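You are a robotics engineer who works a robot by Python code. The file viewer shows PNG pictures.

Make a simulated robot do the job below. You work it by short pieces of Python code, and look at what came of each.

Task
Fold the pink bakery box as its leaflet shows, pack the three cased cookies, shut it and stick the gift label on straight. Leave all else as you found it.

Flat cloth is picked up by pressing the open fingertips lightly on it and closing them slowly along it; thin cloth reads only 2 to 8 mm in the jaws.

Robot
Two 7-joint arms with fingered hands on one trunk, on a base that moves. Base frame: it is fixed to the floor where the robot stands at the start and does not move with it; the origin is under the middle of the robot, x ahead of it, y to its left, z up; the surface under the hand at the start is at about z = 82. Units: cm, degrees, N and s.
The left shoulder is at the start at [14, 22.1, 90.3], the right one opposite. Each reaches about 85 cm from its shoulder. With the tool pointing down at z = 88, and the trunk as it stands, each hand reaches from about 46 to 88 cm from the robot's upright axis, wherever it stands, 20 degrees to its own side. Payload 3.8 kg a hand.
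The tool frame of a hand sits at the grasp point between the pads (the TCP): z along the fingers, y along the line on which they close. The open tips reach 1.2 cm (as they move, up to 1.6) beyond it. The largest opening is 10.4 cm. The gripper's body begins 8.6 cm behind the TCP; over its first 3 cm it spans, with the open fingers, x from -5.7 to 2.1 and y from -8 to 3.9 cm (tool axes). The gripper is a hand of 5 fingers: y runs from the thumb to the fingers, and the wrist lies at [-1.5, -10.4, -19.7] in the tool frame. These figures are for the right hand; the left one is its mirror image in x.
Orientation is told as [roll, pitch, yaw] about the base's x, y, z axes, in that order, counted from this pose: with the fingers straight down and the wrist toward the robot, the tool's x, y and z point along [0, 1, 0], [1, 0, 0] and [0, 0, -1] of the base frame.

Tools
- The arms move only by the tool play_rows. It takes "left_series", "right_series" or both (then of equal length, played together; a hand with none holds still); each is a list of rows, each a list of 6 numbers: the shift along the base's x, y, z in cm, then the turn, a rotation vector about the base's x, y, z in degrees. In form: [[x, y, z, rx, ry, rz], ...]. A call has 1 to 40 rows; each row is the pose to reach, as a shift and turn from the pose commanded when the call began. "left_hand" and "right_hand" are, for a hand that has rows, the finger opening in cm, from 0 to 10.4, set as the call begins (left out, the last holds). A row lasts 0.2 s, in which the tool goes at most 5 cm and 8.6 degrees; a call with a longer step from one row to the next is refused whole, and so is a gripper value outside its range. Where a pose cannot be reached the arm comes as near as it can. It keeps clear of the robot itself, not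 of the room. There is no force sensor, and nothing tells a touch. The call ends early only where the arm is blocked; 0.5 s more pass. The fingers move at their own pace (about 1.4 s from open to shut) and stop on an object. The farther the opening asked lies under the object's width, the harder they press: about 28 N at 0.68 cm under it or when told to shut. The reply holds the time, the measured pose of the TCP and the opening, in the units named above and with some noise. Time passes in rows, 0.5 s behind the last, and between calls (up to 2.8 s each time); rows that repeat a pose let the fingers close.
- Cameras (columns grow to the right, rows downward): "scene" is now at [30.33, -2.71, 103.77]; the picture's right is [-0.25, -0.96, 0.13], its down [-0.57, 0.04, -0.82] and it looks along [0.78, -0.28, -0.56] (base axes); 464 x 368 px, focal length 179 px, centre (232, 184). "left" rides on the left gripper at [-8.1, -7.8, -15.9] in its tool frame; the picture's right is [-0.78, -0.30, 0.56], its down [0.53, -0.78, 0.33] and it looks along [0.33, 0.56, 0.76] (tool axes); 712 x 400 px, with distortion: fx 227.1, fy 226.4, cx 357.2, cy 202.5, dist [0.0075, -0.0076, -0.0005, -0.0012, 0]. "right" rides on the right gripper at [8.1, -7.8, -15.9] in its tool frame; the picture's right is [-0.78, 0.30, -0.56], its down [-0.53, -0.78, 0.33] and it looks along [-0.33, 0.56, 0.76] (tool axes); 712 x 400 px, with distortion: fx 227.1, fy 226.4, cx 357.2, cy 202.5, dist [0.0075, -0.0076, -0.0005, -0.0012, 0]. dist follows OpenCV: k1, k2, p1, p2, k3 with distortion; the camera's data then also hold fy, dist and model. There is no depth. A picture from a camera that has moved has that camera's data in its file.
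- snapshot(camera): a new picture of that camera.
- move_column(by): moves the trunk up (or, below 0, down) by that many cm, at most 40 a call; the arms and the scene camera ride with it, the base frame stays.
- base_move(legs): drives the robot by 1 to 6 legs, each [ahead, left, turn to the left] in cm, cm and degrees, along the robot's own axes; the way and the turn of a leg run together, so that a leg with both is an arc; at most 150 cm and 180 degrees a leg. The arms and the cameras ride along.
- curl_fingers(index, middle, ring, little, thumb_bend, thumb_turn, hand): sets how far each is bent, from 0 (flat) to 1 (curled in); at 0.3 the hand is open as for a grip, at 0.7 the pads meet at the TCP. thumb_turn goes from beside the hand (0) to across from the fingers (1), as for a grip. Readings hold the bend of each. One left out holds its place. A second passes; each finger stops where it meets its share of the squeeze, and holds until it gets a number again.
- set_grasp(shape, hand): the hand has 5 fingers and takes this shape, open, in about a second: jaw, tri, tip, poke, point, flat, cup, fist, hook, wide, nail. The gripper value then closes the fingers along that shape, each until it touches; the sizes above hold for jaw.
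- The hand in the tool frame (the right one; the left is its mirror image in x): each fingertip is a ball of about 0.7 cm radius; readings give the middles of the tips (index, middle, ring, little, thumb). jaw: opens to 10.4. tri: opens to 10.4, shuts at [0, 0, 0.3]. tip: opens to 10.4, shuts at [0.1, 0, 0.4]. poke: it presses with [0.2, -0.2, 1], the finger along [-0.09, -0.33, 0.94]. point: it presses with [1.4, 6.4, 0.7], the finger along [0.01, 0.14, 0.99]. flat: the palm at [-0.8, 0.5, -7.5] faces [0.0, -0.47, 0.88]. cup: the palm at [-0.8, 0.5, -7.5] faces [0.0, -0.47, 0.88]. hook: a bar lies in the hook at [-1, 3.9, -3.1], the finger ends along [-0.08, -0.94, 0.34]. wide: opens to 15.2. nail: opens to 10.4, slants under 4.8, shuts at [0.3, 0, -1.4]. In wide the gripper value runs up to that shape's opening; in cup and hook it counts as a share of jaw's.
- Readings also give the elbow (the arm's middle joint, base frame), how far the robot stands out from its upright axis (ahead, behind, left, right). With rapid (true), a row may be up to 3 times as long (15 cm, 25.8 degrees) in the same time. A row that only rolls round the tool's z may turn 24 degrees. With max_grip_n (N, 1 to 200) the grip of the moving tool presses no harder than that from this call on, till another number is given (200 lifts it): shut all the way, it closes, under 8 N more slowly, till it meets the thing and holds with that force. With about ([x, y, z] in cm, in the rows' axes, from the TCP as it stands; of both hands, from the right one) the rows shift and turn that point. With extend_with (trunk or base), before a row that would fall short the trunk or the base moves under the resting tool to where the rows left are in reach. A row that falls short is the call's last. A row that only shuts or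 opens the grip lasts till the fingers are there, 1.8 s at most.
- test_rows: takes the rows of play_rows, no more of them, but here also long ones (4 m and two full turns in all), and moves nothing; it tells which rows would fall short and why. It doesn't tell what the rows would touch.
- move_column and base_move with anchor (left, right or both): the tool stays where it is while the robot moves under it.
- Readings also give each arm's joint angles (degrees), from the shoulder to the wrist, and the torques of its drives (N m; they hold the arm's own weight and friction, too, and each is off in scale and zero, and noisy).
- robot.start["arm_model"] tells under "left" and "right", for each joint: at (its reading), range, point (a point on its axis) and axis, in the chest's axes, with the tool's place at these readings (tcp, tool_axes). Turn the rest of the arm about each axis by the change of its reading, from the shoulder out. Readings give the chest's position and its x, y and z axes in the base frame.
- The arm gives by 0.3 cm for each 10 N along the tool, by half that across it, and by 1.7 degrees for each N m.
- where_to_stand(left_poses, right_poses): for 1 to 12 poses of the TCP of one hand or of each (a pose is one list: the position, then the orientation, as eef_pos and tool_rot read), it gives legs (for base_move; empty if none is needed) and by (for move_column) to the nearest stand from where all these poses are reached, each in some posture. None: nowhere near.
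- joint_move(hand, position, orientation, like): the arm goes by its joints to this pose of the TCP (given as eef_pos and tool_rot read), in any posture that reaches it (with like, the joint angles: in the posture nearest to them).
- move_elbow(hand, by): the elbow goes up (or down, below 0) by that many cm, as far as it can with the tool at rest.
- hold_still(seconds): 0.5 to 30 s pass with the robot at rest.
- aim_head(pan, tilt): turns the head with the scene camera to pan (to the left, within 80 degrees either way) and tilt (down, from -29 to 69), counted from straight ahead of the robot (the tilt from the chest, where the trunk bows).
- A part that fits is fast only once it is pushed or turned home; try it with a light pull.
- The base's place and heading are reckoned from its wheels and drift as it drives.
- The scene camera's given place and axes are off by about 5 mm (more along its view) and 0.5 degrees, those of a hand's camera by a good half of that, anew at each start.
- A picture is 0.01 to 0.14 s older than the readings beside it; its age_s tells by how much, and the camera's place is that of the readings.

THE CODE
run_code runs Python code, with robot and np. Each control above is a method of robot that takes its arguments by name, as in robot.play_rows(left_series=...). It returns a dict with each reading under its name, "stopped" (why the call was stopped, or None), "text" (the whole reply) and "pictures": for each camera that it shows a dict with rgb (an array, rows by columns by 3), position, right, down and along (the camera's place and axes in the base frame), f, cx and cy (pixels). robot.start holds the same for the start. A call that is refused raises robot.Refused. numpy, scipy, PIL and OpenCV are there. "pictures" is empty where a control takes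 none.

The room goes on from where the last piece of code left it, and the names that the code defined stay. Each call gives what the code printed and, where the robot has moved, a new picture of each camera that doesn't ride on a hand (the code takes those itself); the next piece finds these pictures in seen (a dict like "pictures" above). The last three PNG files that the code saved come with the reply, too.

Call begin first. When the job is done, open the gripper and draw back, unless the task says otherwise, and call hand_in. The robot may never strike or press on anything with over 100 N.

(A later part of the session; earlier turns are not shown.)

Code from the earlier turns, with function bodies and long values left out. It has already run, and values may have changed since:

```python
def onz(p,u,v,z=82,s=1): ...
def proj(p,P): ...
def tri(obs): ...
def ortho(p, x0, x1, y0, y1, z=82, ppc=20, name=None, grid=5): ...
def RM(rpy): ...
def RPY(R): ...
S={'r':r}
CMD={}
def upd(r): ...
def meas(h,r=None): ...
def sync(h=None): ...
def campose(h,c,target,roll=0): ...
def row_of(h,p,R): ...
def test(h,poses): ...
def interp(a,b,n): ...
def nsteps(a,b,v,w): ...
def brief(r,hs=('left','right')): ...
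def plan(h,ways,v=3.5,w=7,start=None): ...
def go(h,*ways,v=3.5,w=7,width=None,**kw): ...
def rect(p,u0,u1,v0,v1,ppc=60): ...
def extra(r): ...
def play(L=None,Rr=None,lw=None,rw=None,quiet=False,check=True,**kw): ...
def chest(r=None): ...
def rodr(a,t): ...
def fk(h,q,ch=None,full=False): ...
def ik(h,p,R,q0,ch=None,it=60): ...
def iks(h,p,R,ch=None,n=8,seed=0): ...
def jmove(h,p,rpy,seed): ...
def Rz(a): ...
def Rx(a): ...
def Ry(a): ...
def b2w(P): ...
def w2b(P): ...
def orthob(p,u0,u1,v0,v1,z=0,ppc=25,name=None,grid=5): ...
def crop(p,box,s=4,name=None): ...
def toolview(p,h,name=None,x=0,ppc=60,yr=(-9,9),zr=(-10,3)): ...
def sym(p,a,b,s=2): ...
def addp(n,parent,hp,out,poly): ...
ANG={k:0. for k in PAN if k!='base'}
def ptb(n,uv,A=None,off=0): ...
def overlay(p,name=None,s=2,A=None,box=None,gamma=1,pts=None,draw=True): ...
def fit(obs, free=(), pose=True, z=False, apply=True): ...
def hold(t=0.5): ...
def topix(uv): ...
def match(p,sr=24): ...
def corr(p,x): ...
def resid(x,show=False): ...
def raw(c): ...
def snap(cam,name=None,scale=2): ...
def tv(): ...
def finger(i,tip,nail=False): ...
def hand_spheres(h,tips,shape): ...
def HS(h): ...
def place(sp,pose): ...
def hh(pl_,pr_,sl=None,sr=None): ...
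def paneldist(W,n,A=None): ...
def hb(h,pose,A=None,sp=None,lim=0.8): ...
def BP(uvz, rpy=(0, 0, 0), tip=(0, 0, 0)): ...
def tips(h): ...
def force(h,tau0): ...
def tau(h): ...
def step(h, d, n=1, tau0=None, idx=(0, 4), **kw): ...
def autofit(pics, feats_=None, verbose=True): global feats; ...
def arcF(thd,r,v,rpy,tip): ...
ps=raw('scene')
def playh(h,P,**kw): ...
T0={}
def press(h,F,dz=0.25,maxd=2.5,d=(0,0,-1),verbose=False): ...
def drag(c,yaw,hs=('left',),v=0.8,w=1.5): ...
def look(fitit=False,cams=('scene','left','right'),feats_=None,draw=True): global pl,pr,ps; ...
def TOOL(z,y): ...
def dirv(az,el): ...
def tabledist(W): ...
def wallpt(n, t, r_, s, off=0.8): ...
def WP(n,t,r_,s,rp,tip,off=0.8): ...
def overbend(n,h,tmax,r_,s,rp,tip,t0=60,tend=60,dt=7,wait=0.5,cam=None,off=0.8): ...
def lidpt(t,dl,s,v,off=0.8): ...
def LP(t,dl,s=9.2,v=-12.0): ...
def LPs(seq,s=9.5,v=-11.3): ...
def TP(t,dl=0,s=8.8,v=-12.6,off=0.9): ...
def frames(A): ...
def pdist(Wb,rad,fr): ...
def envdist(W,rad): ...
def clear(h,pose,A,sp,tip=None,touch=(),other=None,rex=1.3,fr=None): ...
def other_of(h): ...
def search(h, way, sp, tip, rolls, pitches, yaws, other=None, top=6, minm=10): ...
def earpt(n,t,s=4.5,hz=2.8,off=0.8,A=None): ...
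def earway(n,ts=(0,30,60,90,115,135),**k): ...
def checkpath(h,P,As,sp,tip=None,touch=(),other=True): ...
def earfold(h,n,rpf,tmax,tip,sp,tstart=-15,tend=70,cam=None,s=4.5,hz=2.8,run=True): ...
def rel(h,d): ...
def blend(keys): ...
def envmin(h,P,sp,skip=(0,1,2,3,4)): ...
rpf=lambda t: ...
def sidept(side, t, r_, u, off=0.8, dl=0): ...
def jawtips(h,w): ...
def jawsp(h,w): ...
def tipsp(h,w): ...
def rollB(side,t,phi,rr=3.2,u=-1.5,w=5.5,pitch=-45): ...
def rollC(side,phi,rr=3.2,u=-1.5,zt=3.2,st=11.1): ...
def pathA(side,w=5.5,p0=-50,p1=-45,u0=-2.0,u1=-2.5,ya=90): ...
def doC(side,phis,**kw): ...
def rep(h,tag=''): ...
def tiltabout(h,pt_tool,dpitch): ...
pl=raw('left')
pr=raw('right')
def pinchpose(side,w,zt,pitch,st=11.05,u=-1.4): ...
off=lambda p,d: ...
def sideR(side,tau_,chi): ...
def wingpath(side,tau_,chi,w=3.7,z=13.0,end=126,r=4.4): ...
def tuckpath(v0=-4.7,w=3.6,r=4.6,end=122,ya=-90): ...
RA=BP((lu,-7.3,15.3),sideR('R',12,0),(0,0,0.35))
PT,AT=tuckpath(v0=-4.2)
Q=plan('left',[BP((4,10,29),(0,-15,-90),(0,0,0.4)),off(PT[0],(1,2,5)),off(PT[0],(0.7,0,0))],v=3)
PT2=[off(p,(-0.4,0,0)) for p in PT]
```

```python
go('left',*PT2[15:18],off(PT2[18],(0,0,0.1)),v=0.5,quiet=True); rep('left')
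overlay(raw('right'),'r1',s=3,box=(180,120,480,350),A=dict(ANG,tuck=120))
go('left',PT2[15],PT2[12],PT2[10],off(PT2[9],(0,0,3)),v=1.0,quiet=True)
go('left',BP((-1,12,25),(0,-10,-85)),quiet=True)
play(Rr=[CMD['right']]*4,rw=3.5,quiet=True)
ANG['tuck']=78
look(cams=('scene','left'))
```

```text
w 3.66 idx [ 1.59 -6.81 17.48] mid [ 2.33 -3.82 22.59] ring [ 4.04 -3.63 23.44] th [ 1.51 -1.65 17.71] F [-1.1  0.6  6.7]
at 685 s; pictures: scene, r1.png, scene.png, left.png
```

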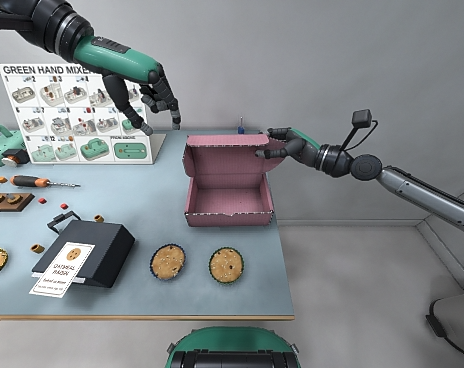

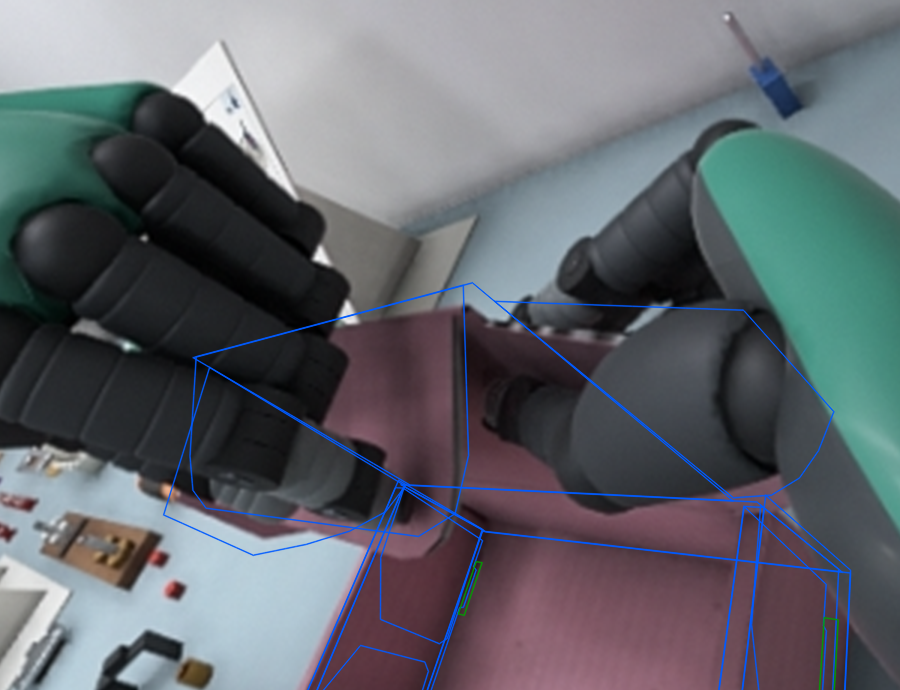

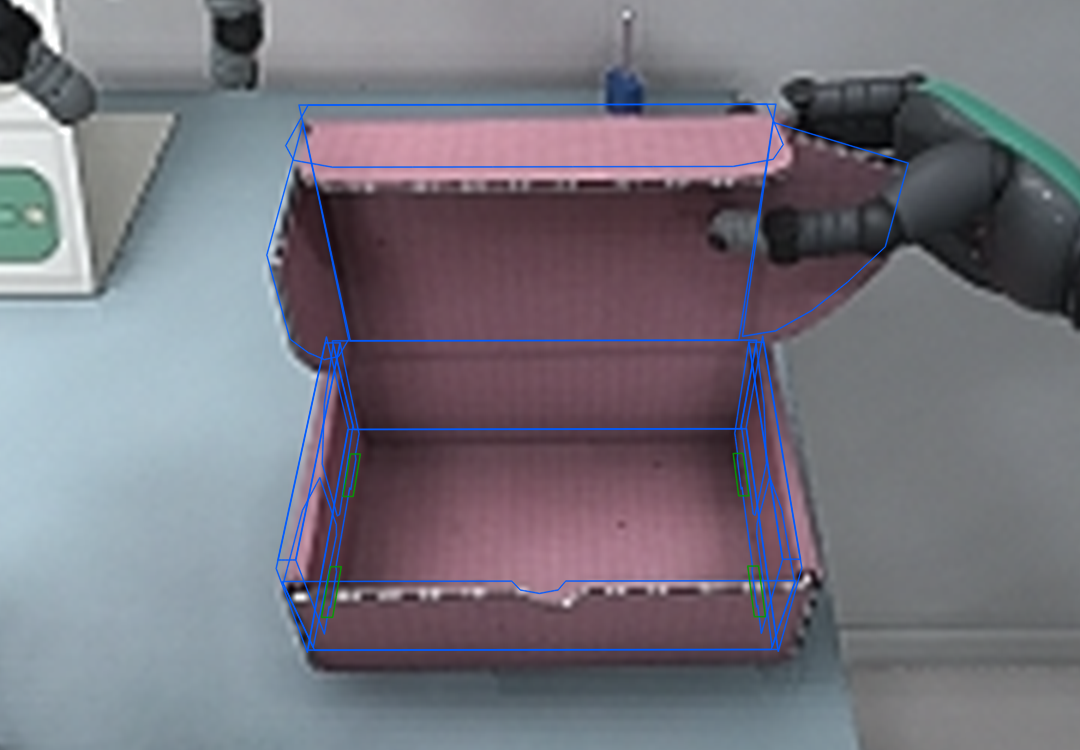

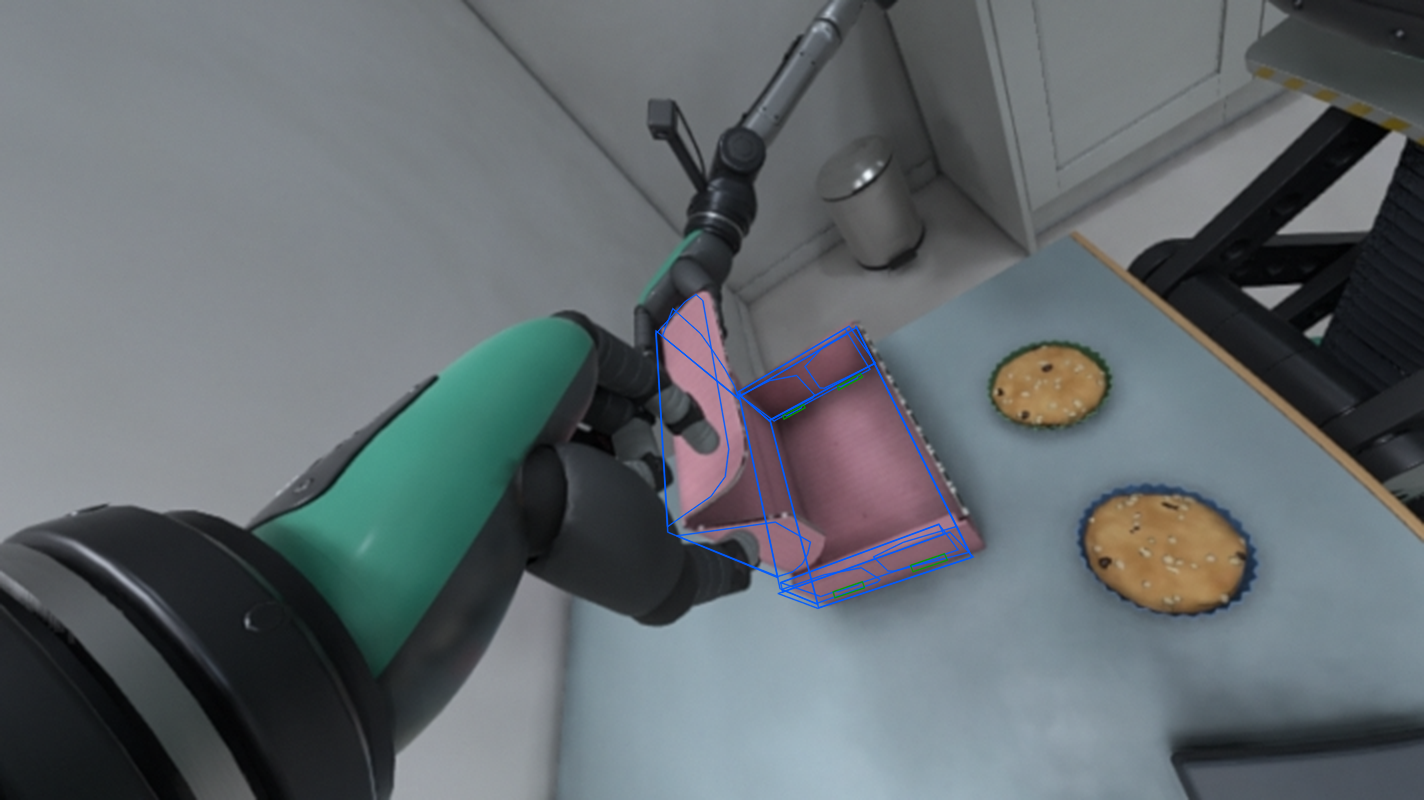

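```python
go('right',off(RA,(-0.3,-10,2.1)),off(RA,(-3,-12,3)),v=2.0,quiet=True)
upd(robot.set_grasp(shape='tip',hand='left')) if 0 else None
look(draw=False)
```

```text
at 688 s; pictures: scene, scene.png, left.png, right.png
```

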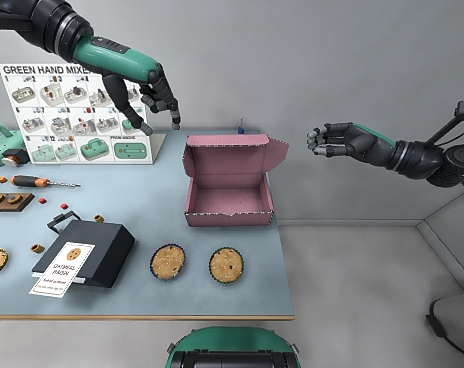

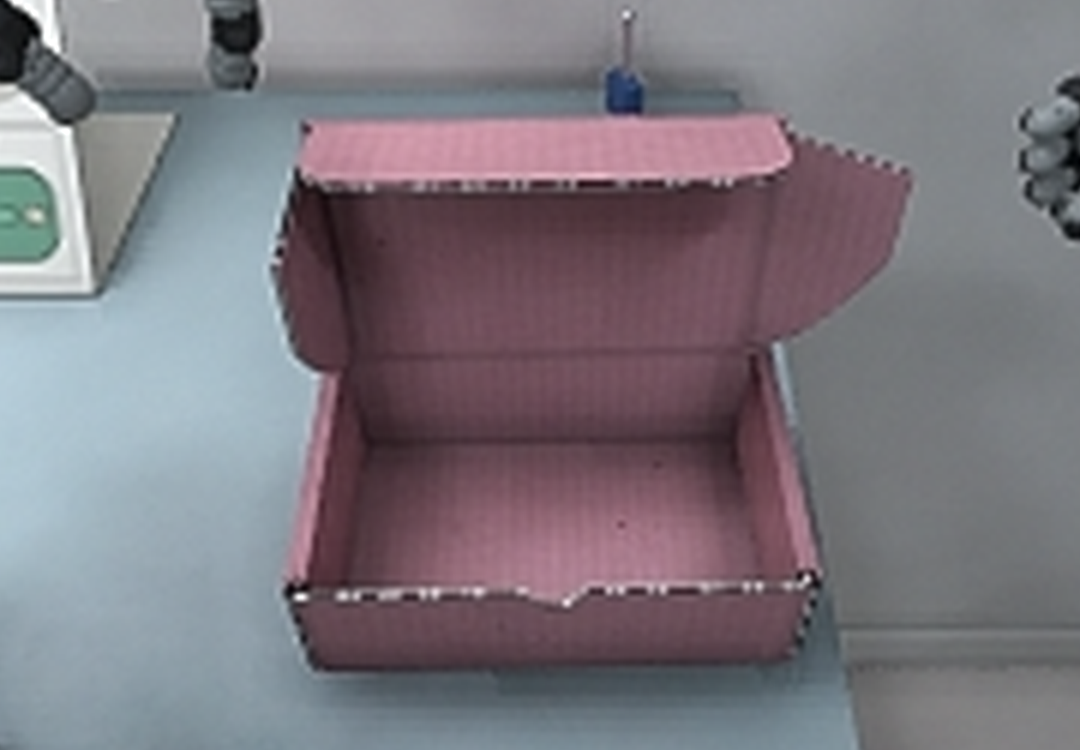

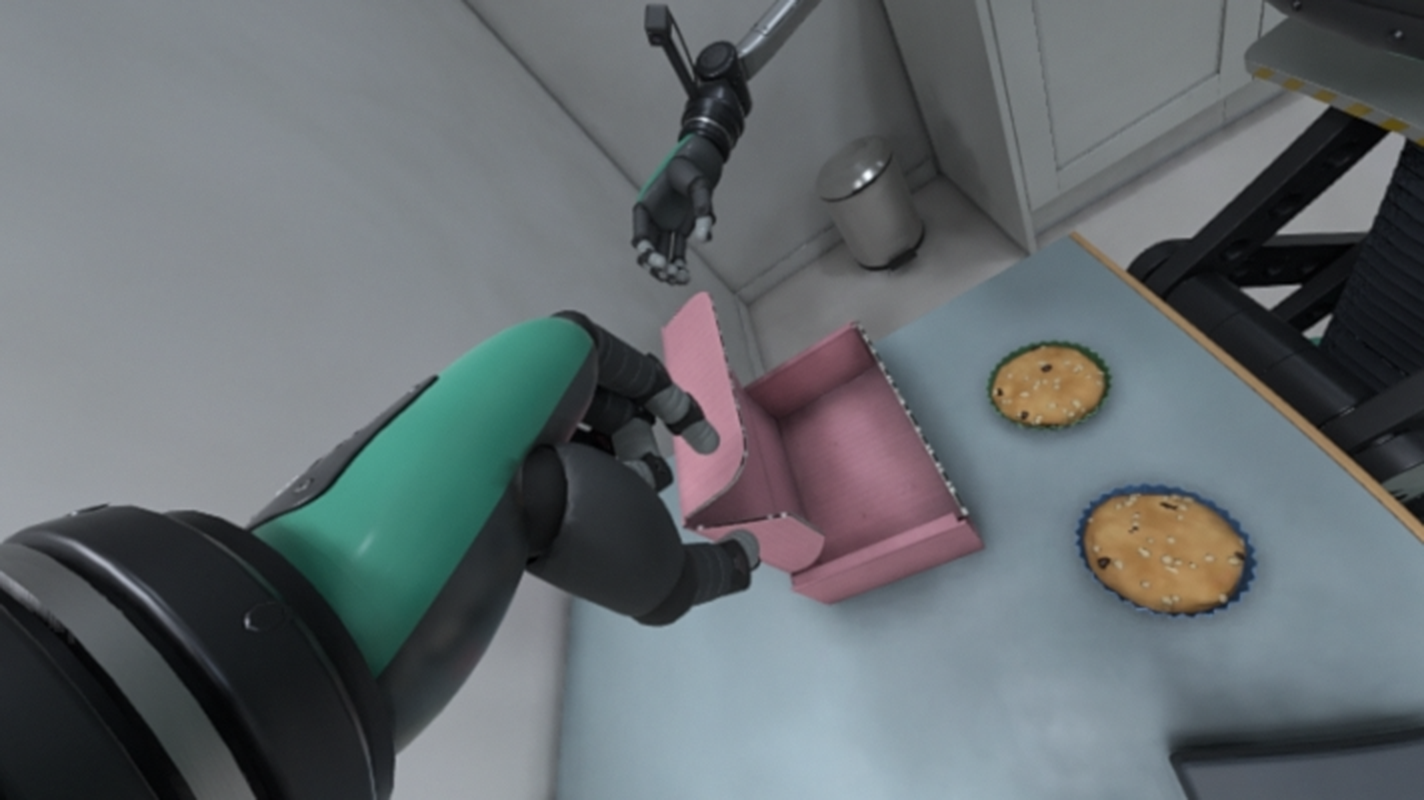

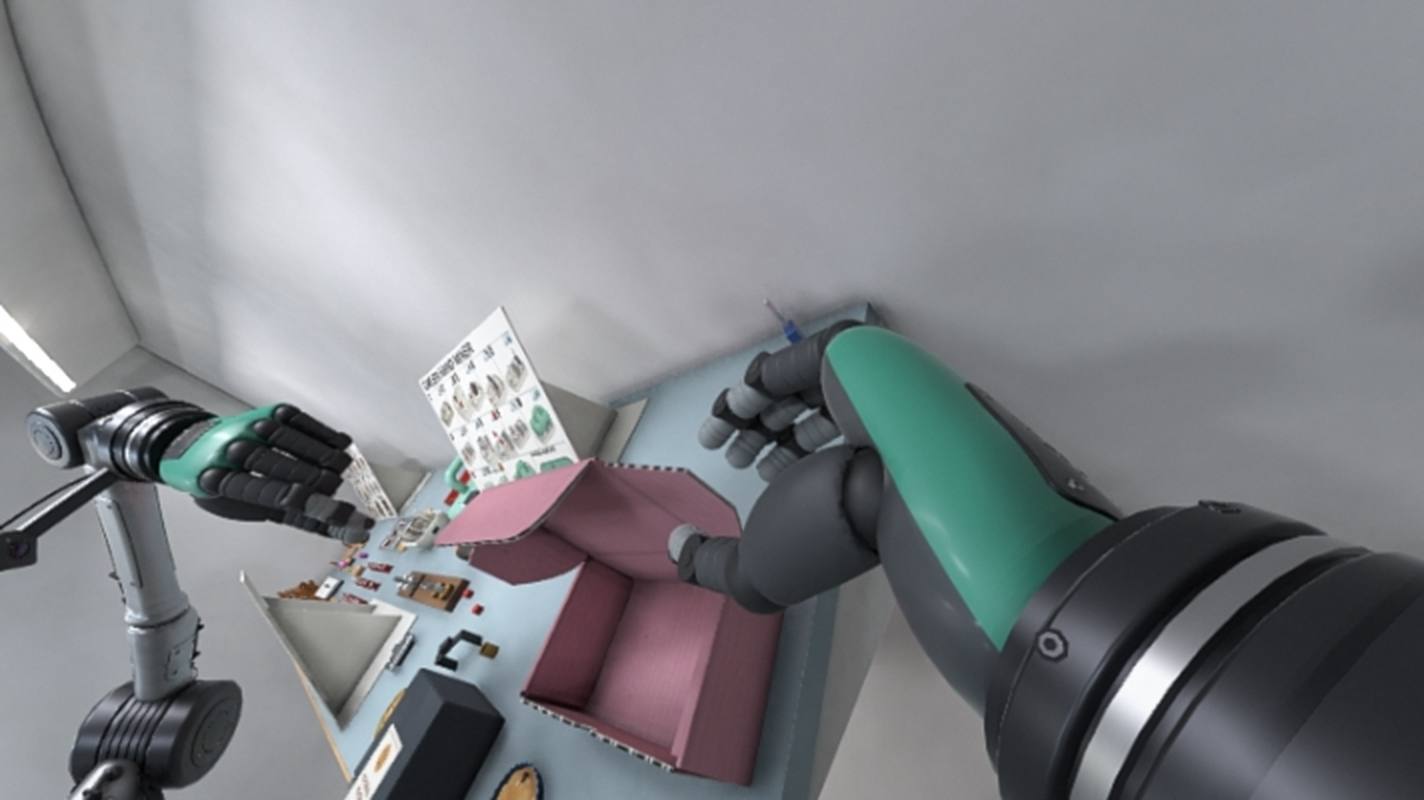

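```python
sb=S['sbox']; o=lambda x,y:(x+sb[0]*6,y+sb[1]*6)
obs=[(pl,2,'base',(-6.5,10.35),(984,547)),(pl,2,'base',(6.5,10.35),(828,603)),(pl,2,'F',(-12.85,-10),(857,323)),(pl,2,'F',(-12.85,10),(968,515)),
(pr,2,'base',(-6.5,-10.35),(750,785)),(pr,2,'F',(-12.85,10),(521,699)),(pr,2,'F',(-12.85,-10),(671,769)),
(ps,6,'base',(-6.5,10.35),o(314,668)),(ps,6,'base',(-6.5,-10.35),o(791,660)),
(pl,2,'lid',(25.5,9.15),(685,526)),(pl,2,'lid',(25.5,-9.15),(662,330)),(pr,2,'wR',(22.8,-14.85),(688,468)),(ps,6,'wR',(22.8,-14.85),o(914,175)),
(pl,2,'tuck',(31.4,-6.8),(711,296)),(pr,2,'tuck',(31.4,6.8),(437,544)),(pl,2,'wL',(22.8,14.85),(790,516)),(pr,2,'wL',(22.8,14.85),(468,560))]
fit(obs,free=('F','lid','tuck','wL','wR'))
spL=tipsp('left',5)
for ya in (-75,-60,-45,-30):
  for u,v in [(-1.5,2.0),(-2,1.0),(-1.5,0)]:
    Lh=BP((u,v,0.9),(0,0,ya),(0,0,0.4))
    way=[BP((u-5.5,v,9),(0,0,ya),(0,0,0.4)),BP((u-1.5,v,7.6),(0,0,ya),(0,0,0.4)),BP((u-0.3,v,3.5),(0,0,ya),(0,0,0.4)),Lh]
    print(ya,u,v,{k:x[0] for k,x in hb('left',Lh,sp=spL,lim=2).items()},[round(clear('left',p,ANG,spL)[0],1) for p in way[:3]])
overlay(pl,'left')
```

```text
shift [-0.69 -0.26 -0.    1.46] {'F': np.float64(85.7), 'lid': np.float64(-1.2), 'tuck': np.float64(79.9), 'wL': np.float64(79.4), 'wR': np.float64(1.5)} res [0.06 0.15 0.16 0.15 0.04 0.06 0.2  0.22 0.1  0.36 0.33 0.17 0.24 0.13
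 0.18 0.12 0.36]
{'c': array([ 78.31, -32.26,  82.2 ]), 'yaw': np.float64(7.460428576210624)}
-75 -1.5 2.0 {'base': 0.2, 'lid': 1.8, 'tuck': 0.8, 'wL': -0.7} [np.float64(1.9), np.float64(-0.5), np.float64(0.1)]
-75 -2 1.0 {'base': 0.2, 'tuck': 0.7, 'wL': -0.0} [np.float64(1.9), np.float64(-0.0), np.float64(0.3)]
-75 -1.5 0 {'base': 0.2, 'lid': 1.8, 'tuck': -0.2, 'wL': -0.0} [np.float64(1.9), np.float64(-0.5), np.float64(-0.5)]
-60 -1.5 2.0 {'base': 0.2, 'F': 2.0, 'lid': 1.7, 'wL': 1.3} [np.float64(2.0), np.float64(0.3), np.float64(1.6)]
-60 -2 1.0 {'base': 0.2, 'F': 1.5} [np.float64(2.0), np.float64(0.6), np.float64(1.6)]
-60 -1.5 0 {'base': 0.2, 'F': 2.0, 'lid': 1.7, 'tuck': 1.8, 'wL': 1.9} [np.float64(2.0), np.float64(0.3), np.float64(1.4)]
-45 -1.5 2.0 {'base': 0.2, 'F': 1.3, 'lid': 2.0} [np.float64(2.2), np.float64(0.8), np.float64(1.4)]
-45 -2 1.0 {'base': 0.2, 'F': 0.8} [np.float64(2.4), np.float64(0.9), np.float64(0.9)]
-45 -1.5 0 {'base': 0.2, 'F': 1.3, 'lid': 2.0} [np.float64(2.2), np.float64(0.8), np.float64(1.4)]
-30 -1.5 2.0 {'base': 0.2, 'F': 0.8} [np.float64(2.6), np.float64(0.9), np.float64(0.8)]
-30 -2 1.0 {'base': 0.2, 'F': 0.3} [np.float64(2.6), np.float64(0.6), np.float64(0.3)]
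-30 -1.5 0 {'base': 0.2, 'F': 0.8} [np.float64(2.6), np.float64(0.9), np.float64(0.8)]
at 688 s; pictures: left.png
```

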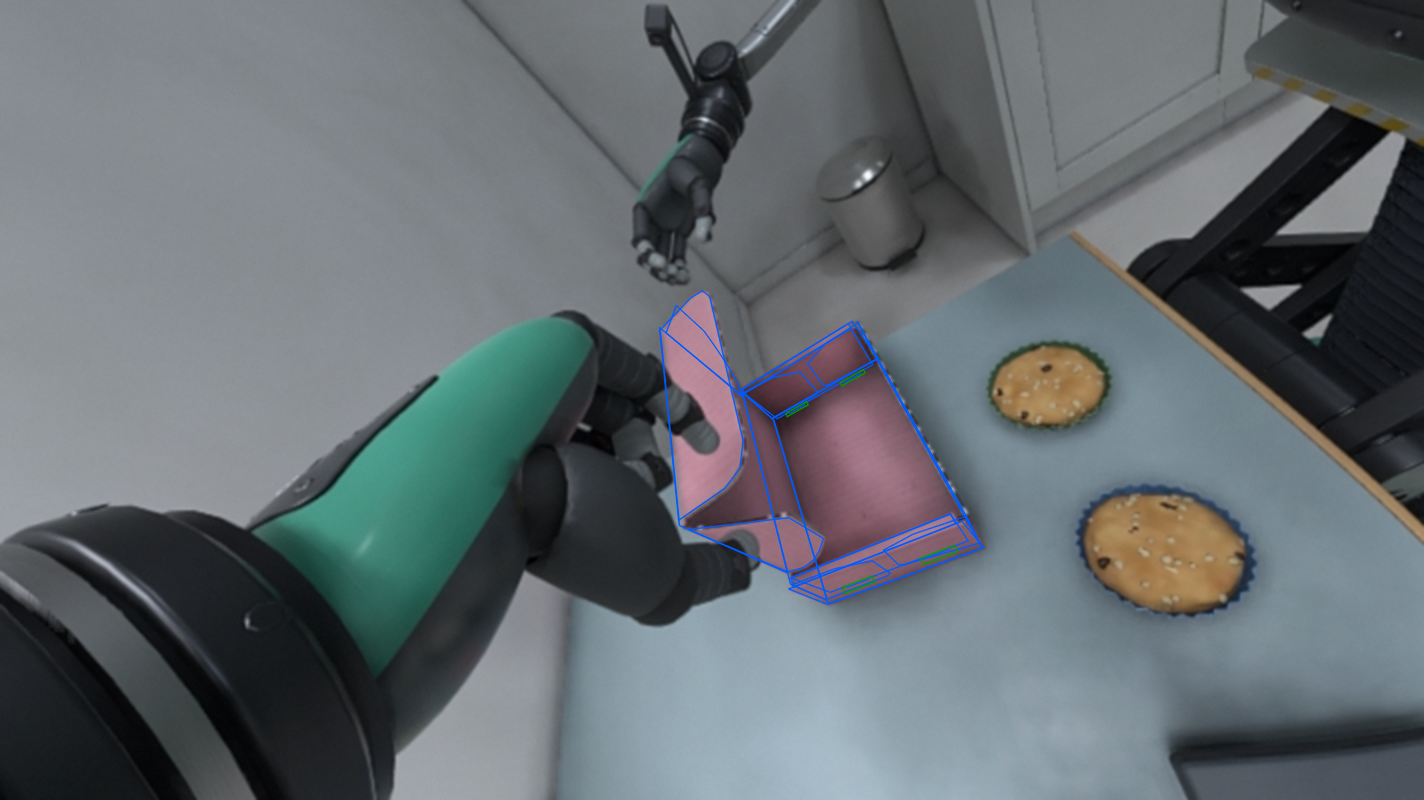

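```python
ya=-55; tp=(0,0,0.4)
way=[BP((-8,10,19),(0,-5,-70),tp),BP((-7,2,10.5),(0,0,ya),tp),BP((-3.3,1,8.3),(0,0,ya),tp),BP((-2.0,1,5),(0,0,ya),tp),BP((-1.4,1,1.6),(0,0,ya),tp)]
Q=plan('left',way,v=2.5); checkpath('left',Q,ANG,tipsp('left',5)); print([round(clear('left',p,ANG,spL)[0],1) for p in Q])
play(L=Q,lw=5,quiet=True); press('left',20)
P,As,th=wingpath('R',20,0,w=4.0); sp=jawsp('right',4.0)
checkpath('right',P[3:],As[3:],sp,th,('wR',))
Q=plan('right',[off(P[0],(0,-4.5,0.5)),P[0]],v=2.5); checkpath('right',Q[:-1],ANG,sp,th)
play(Rr=Q,rw=4.0,quiet=True); rep('right')
look()
```

```text
min clearance 0.11 ('tuck', 'palm') at 11 of 16
[np.float64(3.7), np.float64(3.5), np.float64(4.1), np.float64(5.1), np.float64(5.4), np.float64(3.8), np.float64(2.7), np.float64(2.2), np.float64(1.9), np.float64(1.5), np.float64(0.4), np.float64(0.1), np.float64(1.0), np.float64(1.8), np.float64(1.9), np.float64(0.9)]
left pressed 1.7 F [ 0.08  0.22 21.02] tips [ 0.23 -1.84  0.97 -1.12  1.58  6.02 -3.37  3.44  0.97]
min clearance 0.24 ('lid', 'index') at 11 of 14
min clearance 1.03 ('wR', 'thumb') at 4 of 5
 w 4.02 idx [ 13.33 -13.09  13.56] mid [ 13.32 -13.71  11.86] ring [ 13.48 -14.48  10.59] th [  7.81 -13.34  13.  ] F [ 1.6  1.8 -1.1]
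at 697 s; pictures: scene, scene.png, left.png, right.png
```

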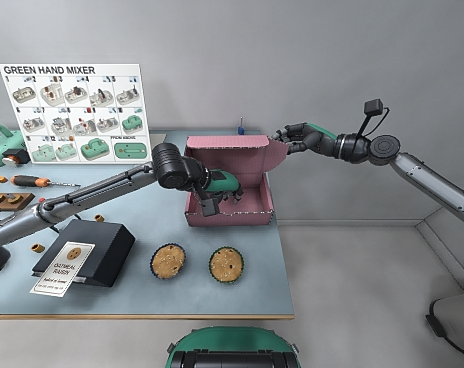

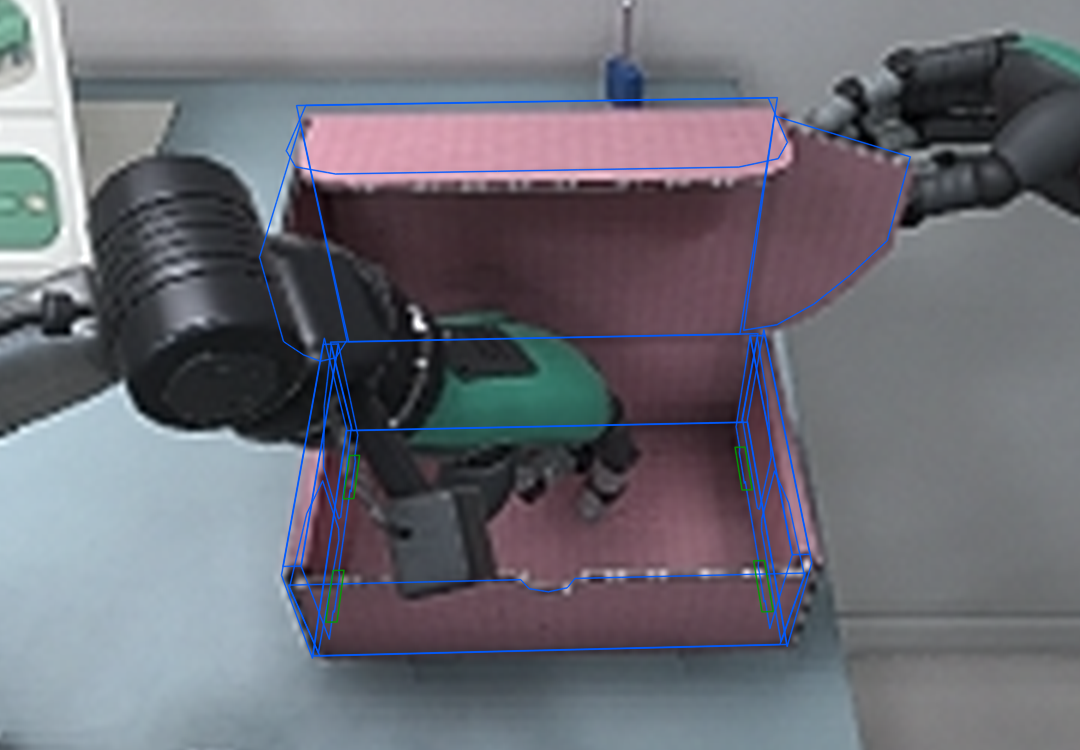

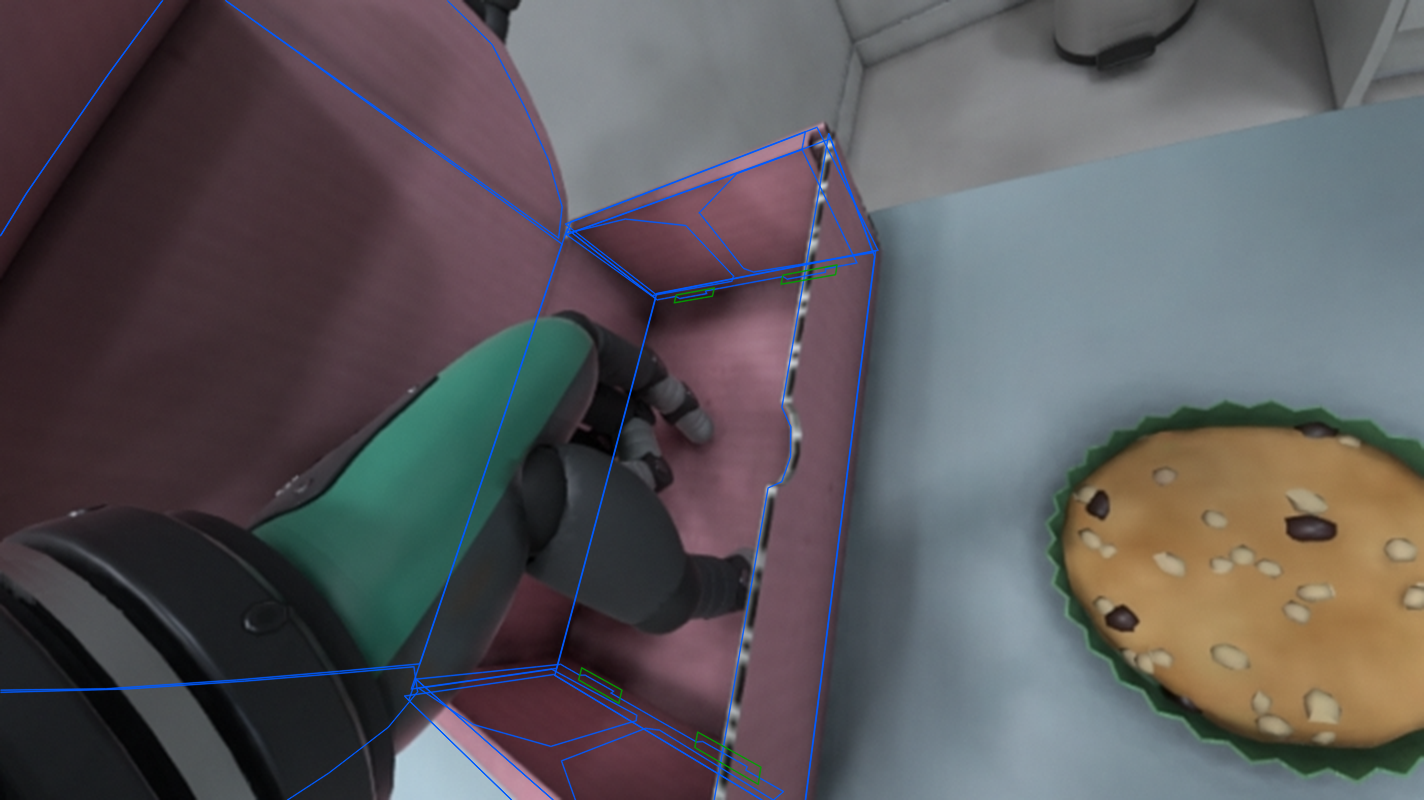

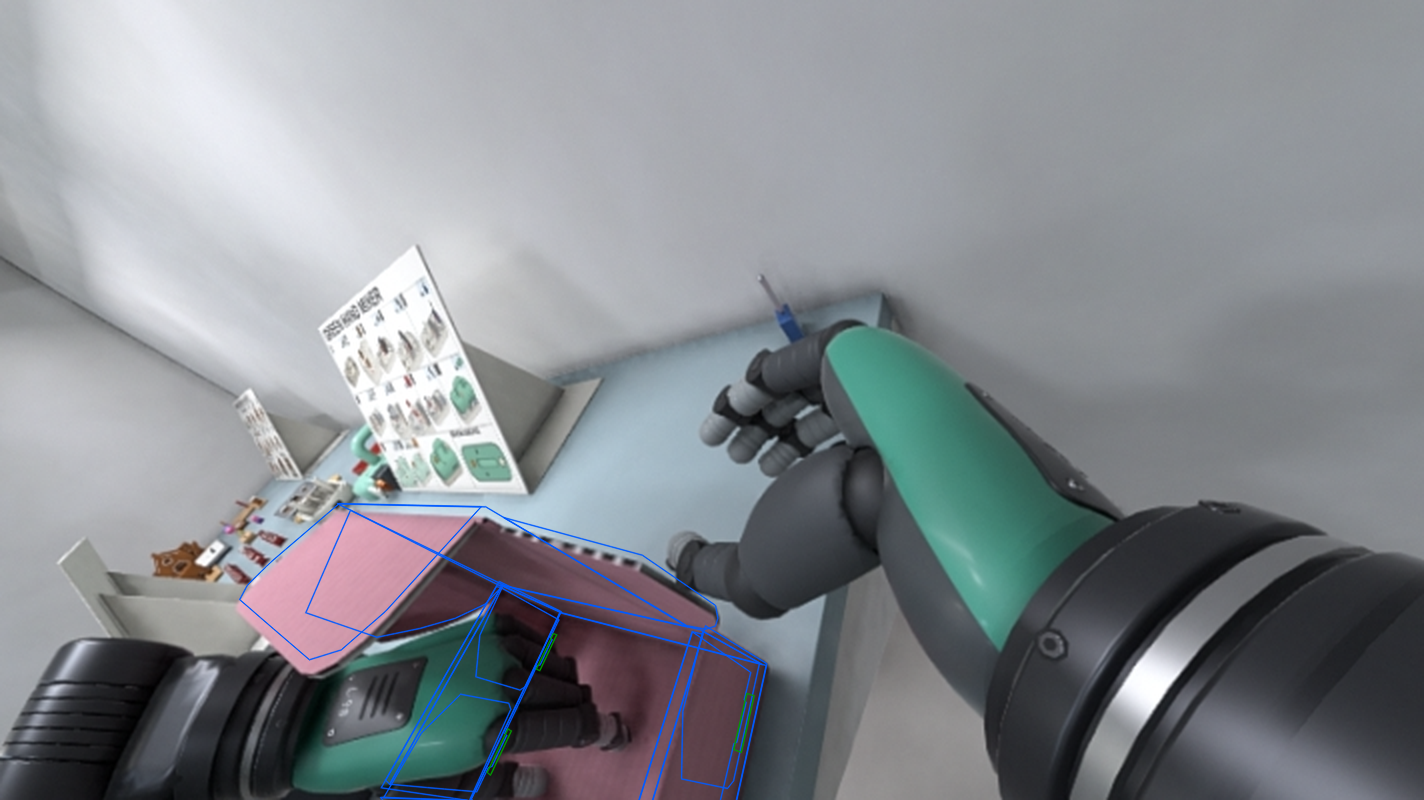

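```python
T0['right']=tau('right')
go('right',*P[1:9],v=1.0,quiet=True); rep('right')
overlay(raw('right'),'r1',A=dict(ANG,wR=68,lid=12))
go('right',*P[9:16],off(P[15],(0,0.15,0)),v=0.6,quiet=True); rep('right')
overlay(raw('right'),'r2',A=dict(ANG,wR=126,lid=1))
go('right',P[13],P[10],off(P[10],(0,-3.5,0)),v=1.0,quiet=True)
ANG['wR']=84; ANG['lid']=1
look(cams=('right',))
```

```text
w 4.1 idx [  7.95 -11.23  13.46] mid [  7.95 -11.85  11.76] ring [  8.11 -12.63  10.49] th [  2.36 -11.53  12.88] F [ 1.6 -1.9  0.6]
 w 4.16 idx [ 7.45 -7.19 13.45] mid [ 7.45 -7.81 11.75] ring [ 7.61 -8.57 10.47] th [ 2.03 -7.54 12.86] F [-3.9 -6.1  1.9]
at 704 s; pictures: scene, r1.png, r2.png, right.png
```

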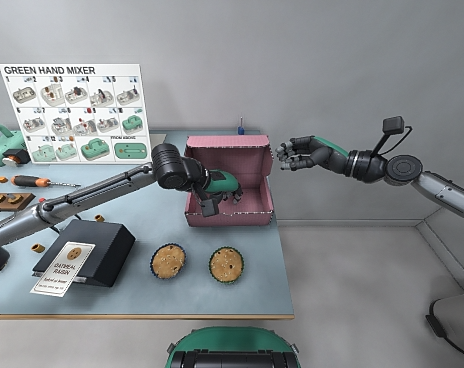

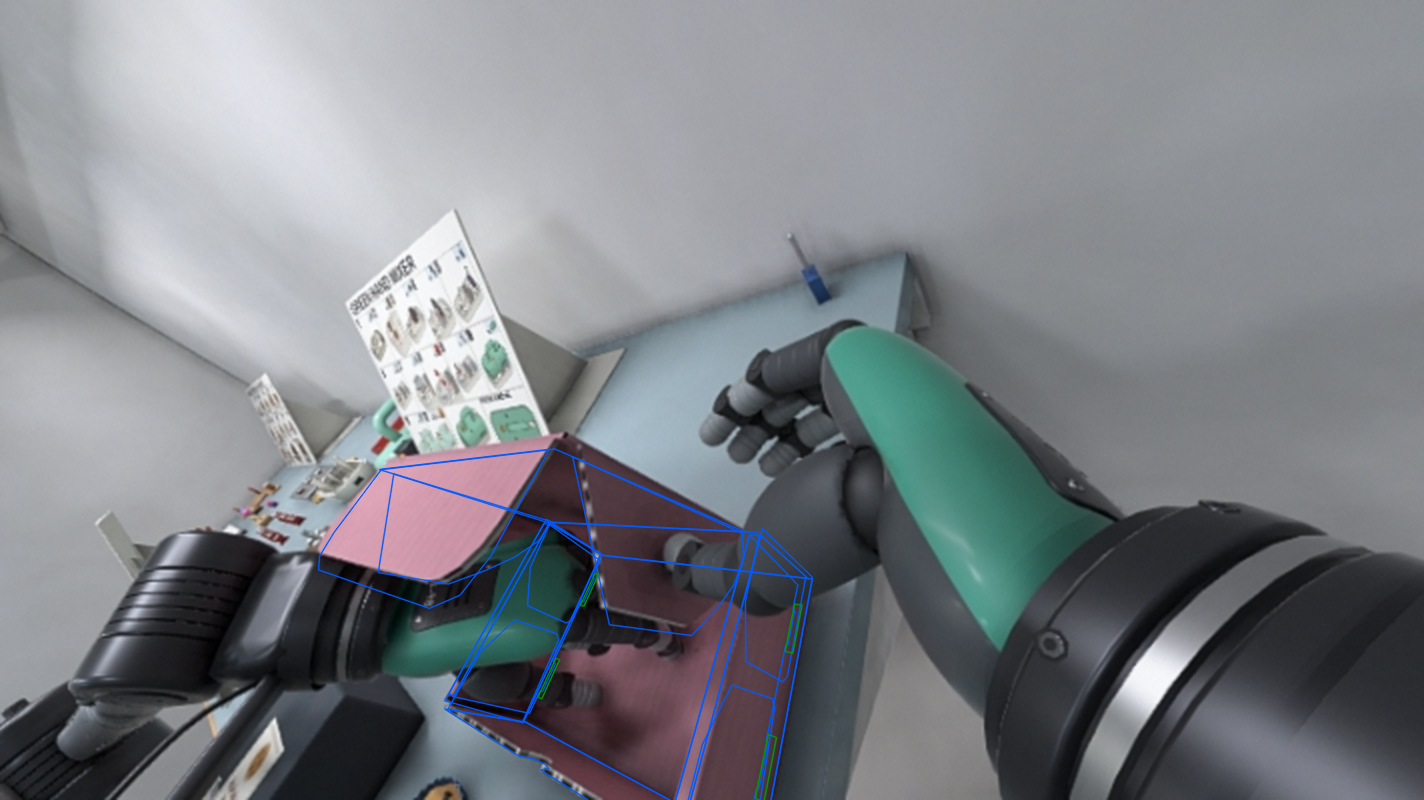

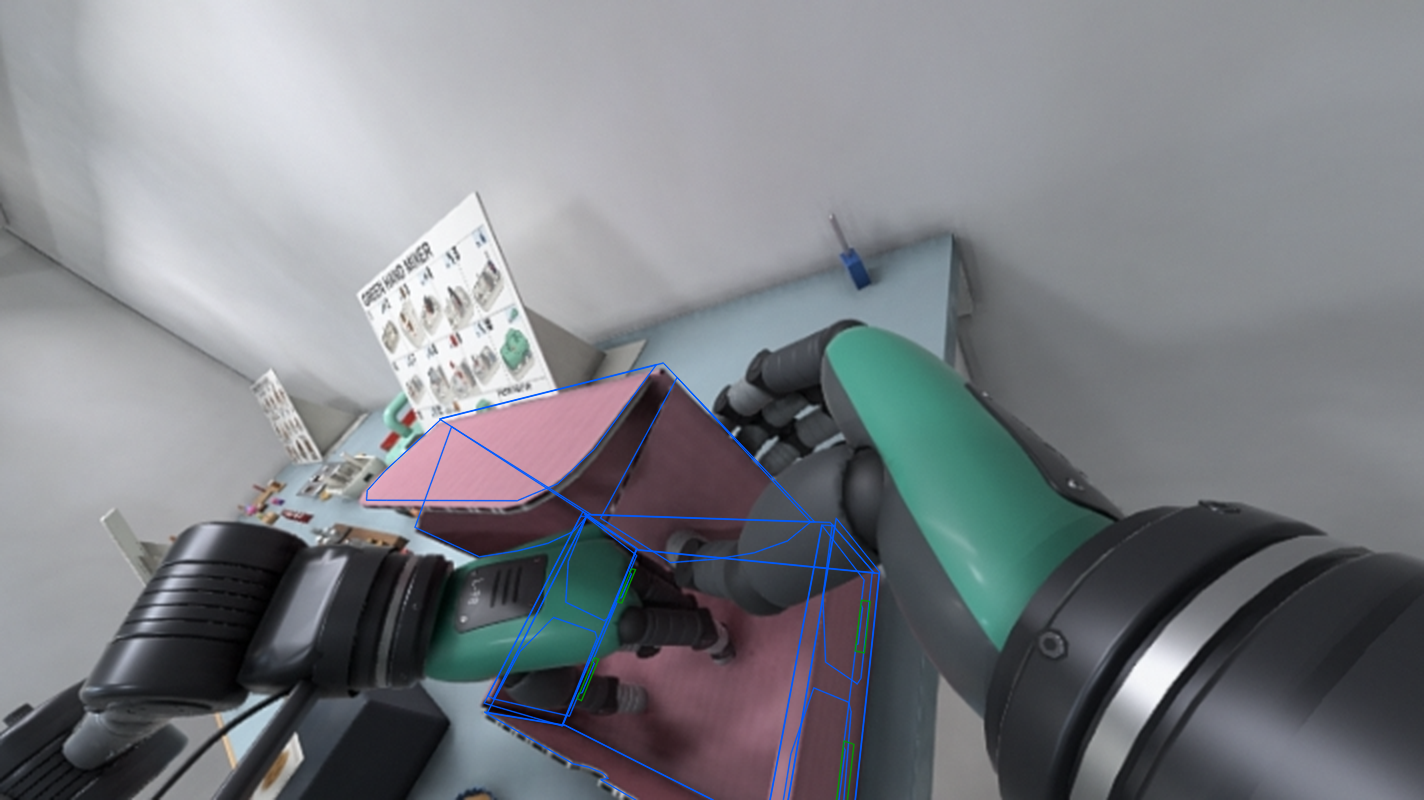

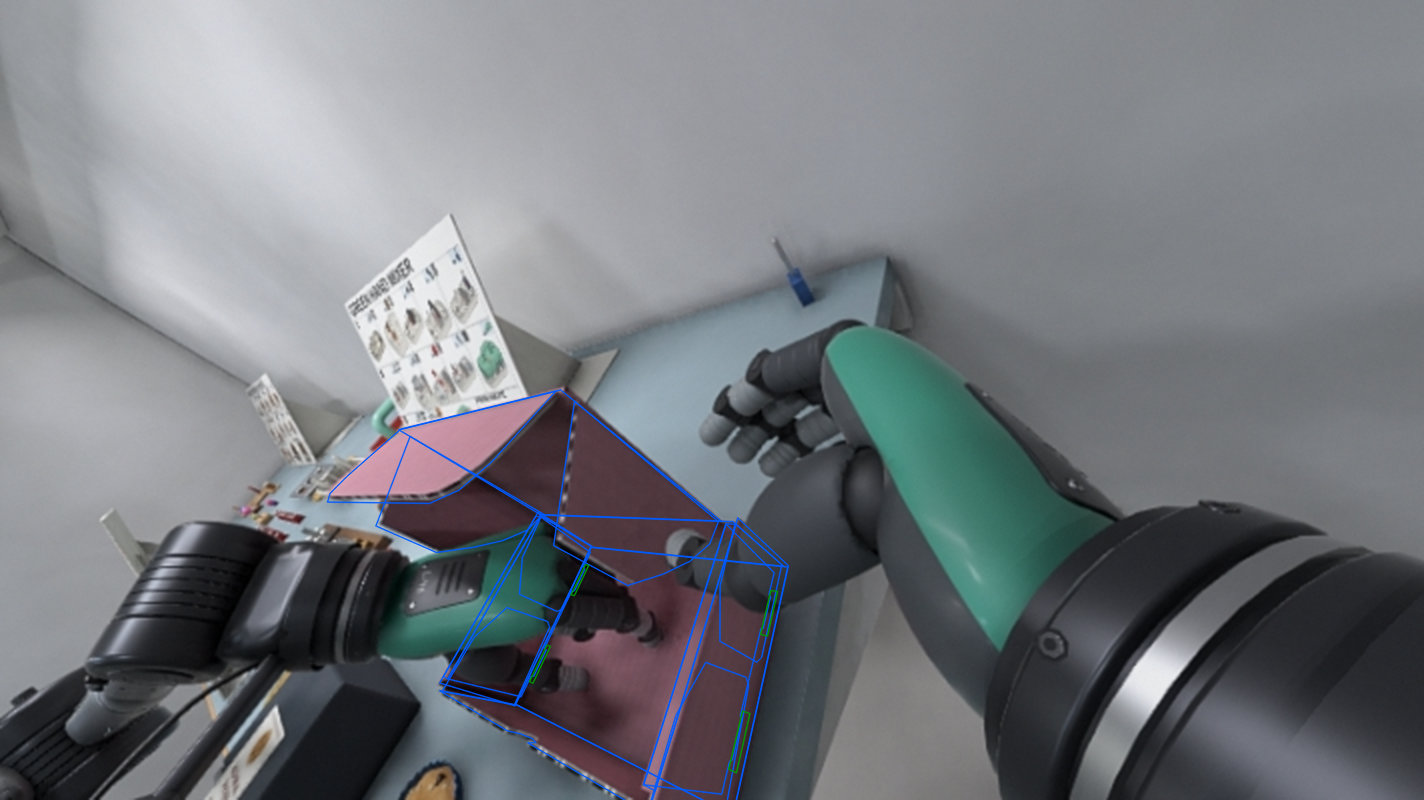

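```python
pc=[raw('left')]
tp=(0,0,0.4); ya=-55
way=[BP((-1.6,1,3),(0,0,ya),tp),BP((-2.4,1,5.5),(0,0,ya),tp),BP((-4.0,1,8.0),(0,0,ya),tp),BP((-7,2,10.0),(0,0,ya),tp),BP((-12,12,12),(0,5,-70),tp)]
Q=plan('left',way,v=2.0); print([round(clear('left',p,ANG,HS('left'))[0],1) for p in Q])
play(L=Q,quiet=True)
go('right',BP((-2,-20,15),sideR('R',45,0)),BP((-10,-14,11),(0,0,70)),quiet=True)
print(S['r']['right_joint angles'],S['r']['left_joint angles'])
look()
pc+=[pl,pr]
```

```text
[np.float64(0.7), np.float64(1.5), np.float64(1.6), np.float64(1.2), np.float64(0.7), np.float64(0.3), np.float64(0.4), np.float64(1.1), np.float64(1.7), np.float64(2.4), np.float64(3.3), np.float64(4.2), np.float64(5.1), np.float64(5.9)]
[55.1, 69.1, -38.5, 135.9, 92.9, -70.0, -12.7] [67.4, 72.5, -47.2, 141.2, 94.2, -72.1, -3.1]
at 711 s; pictures: scene, scene.png, left.png, right.png
```

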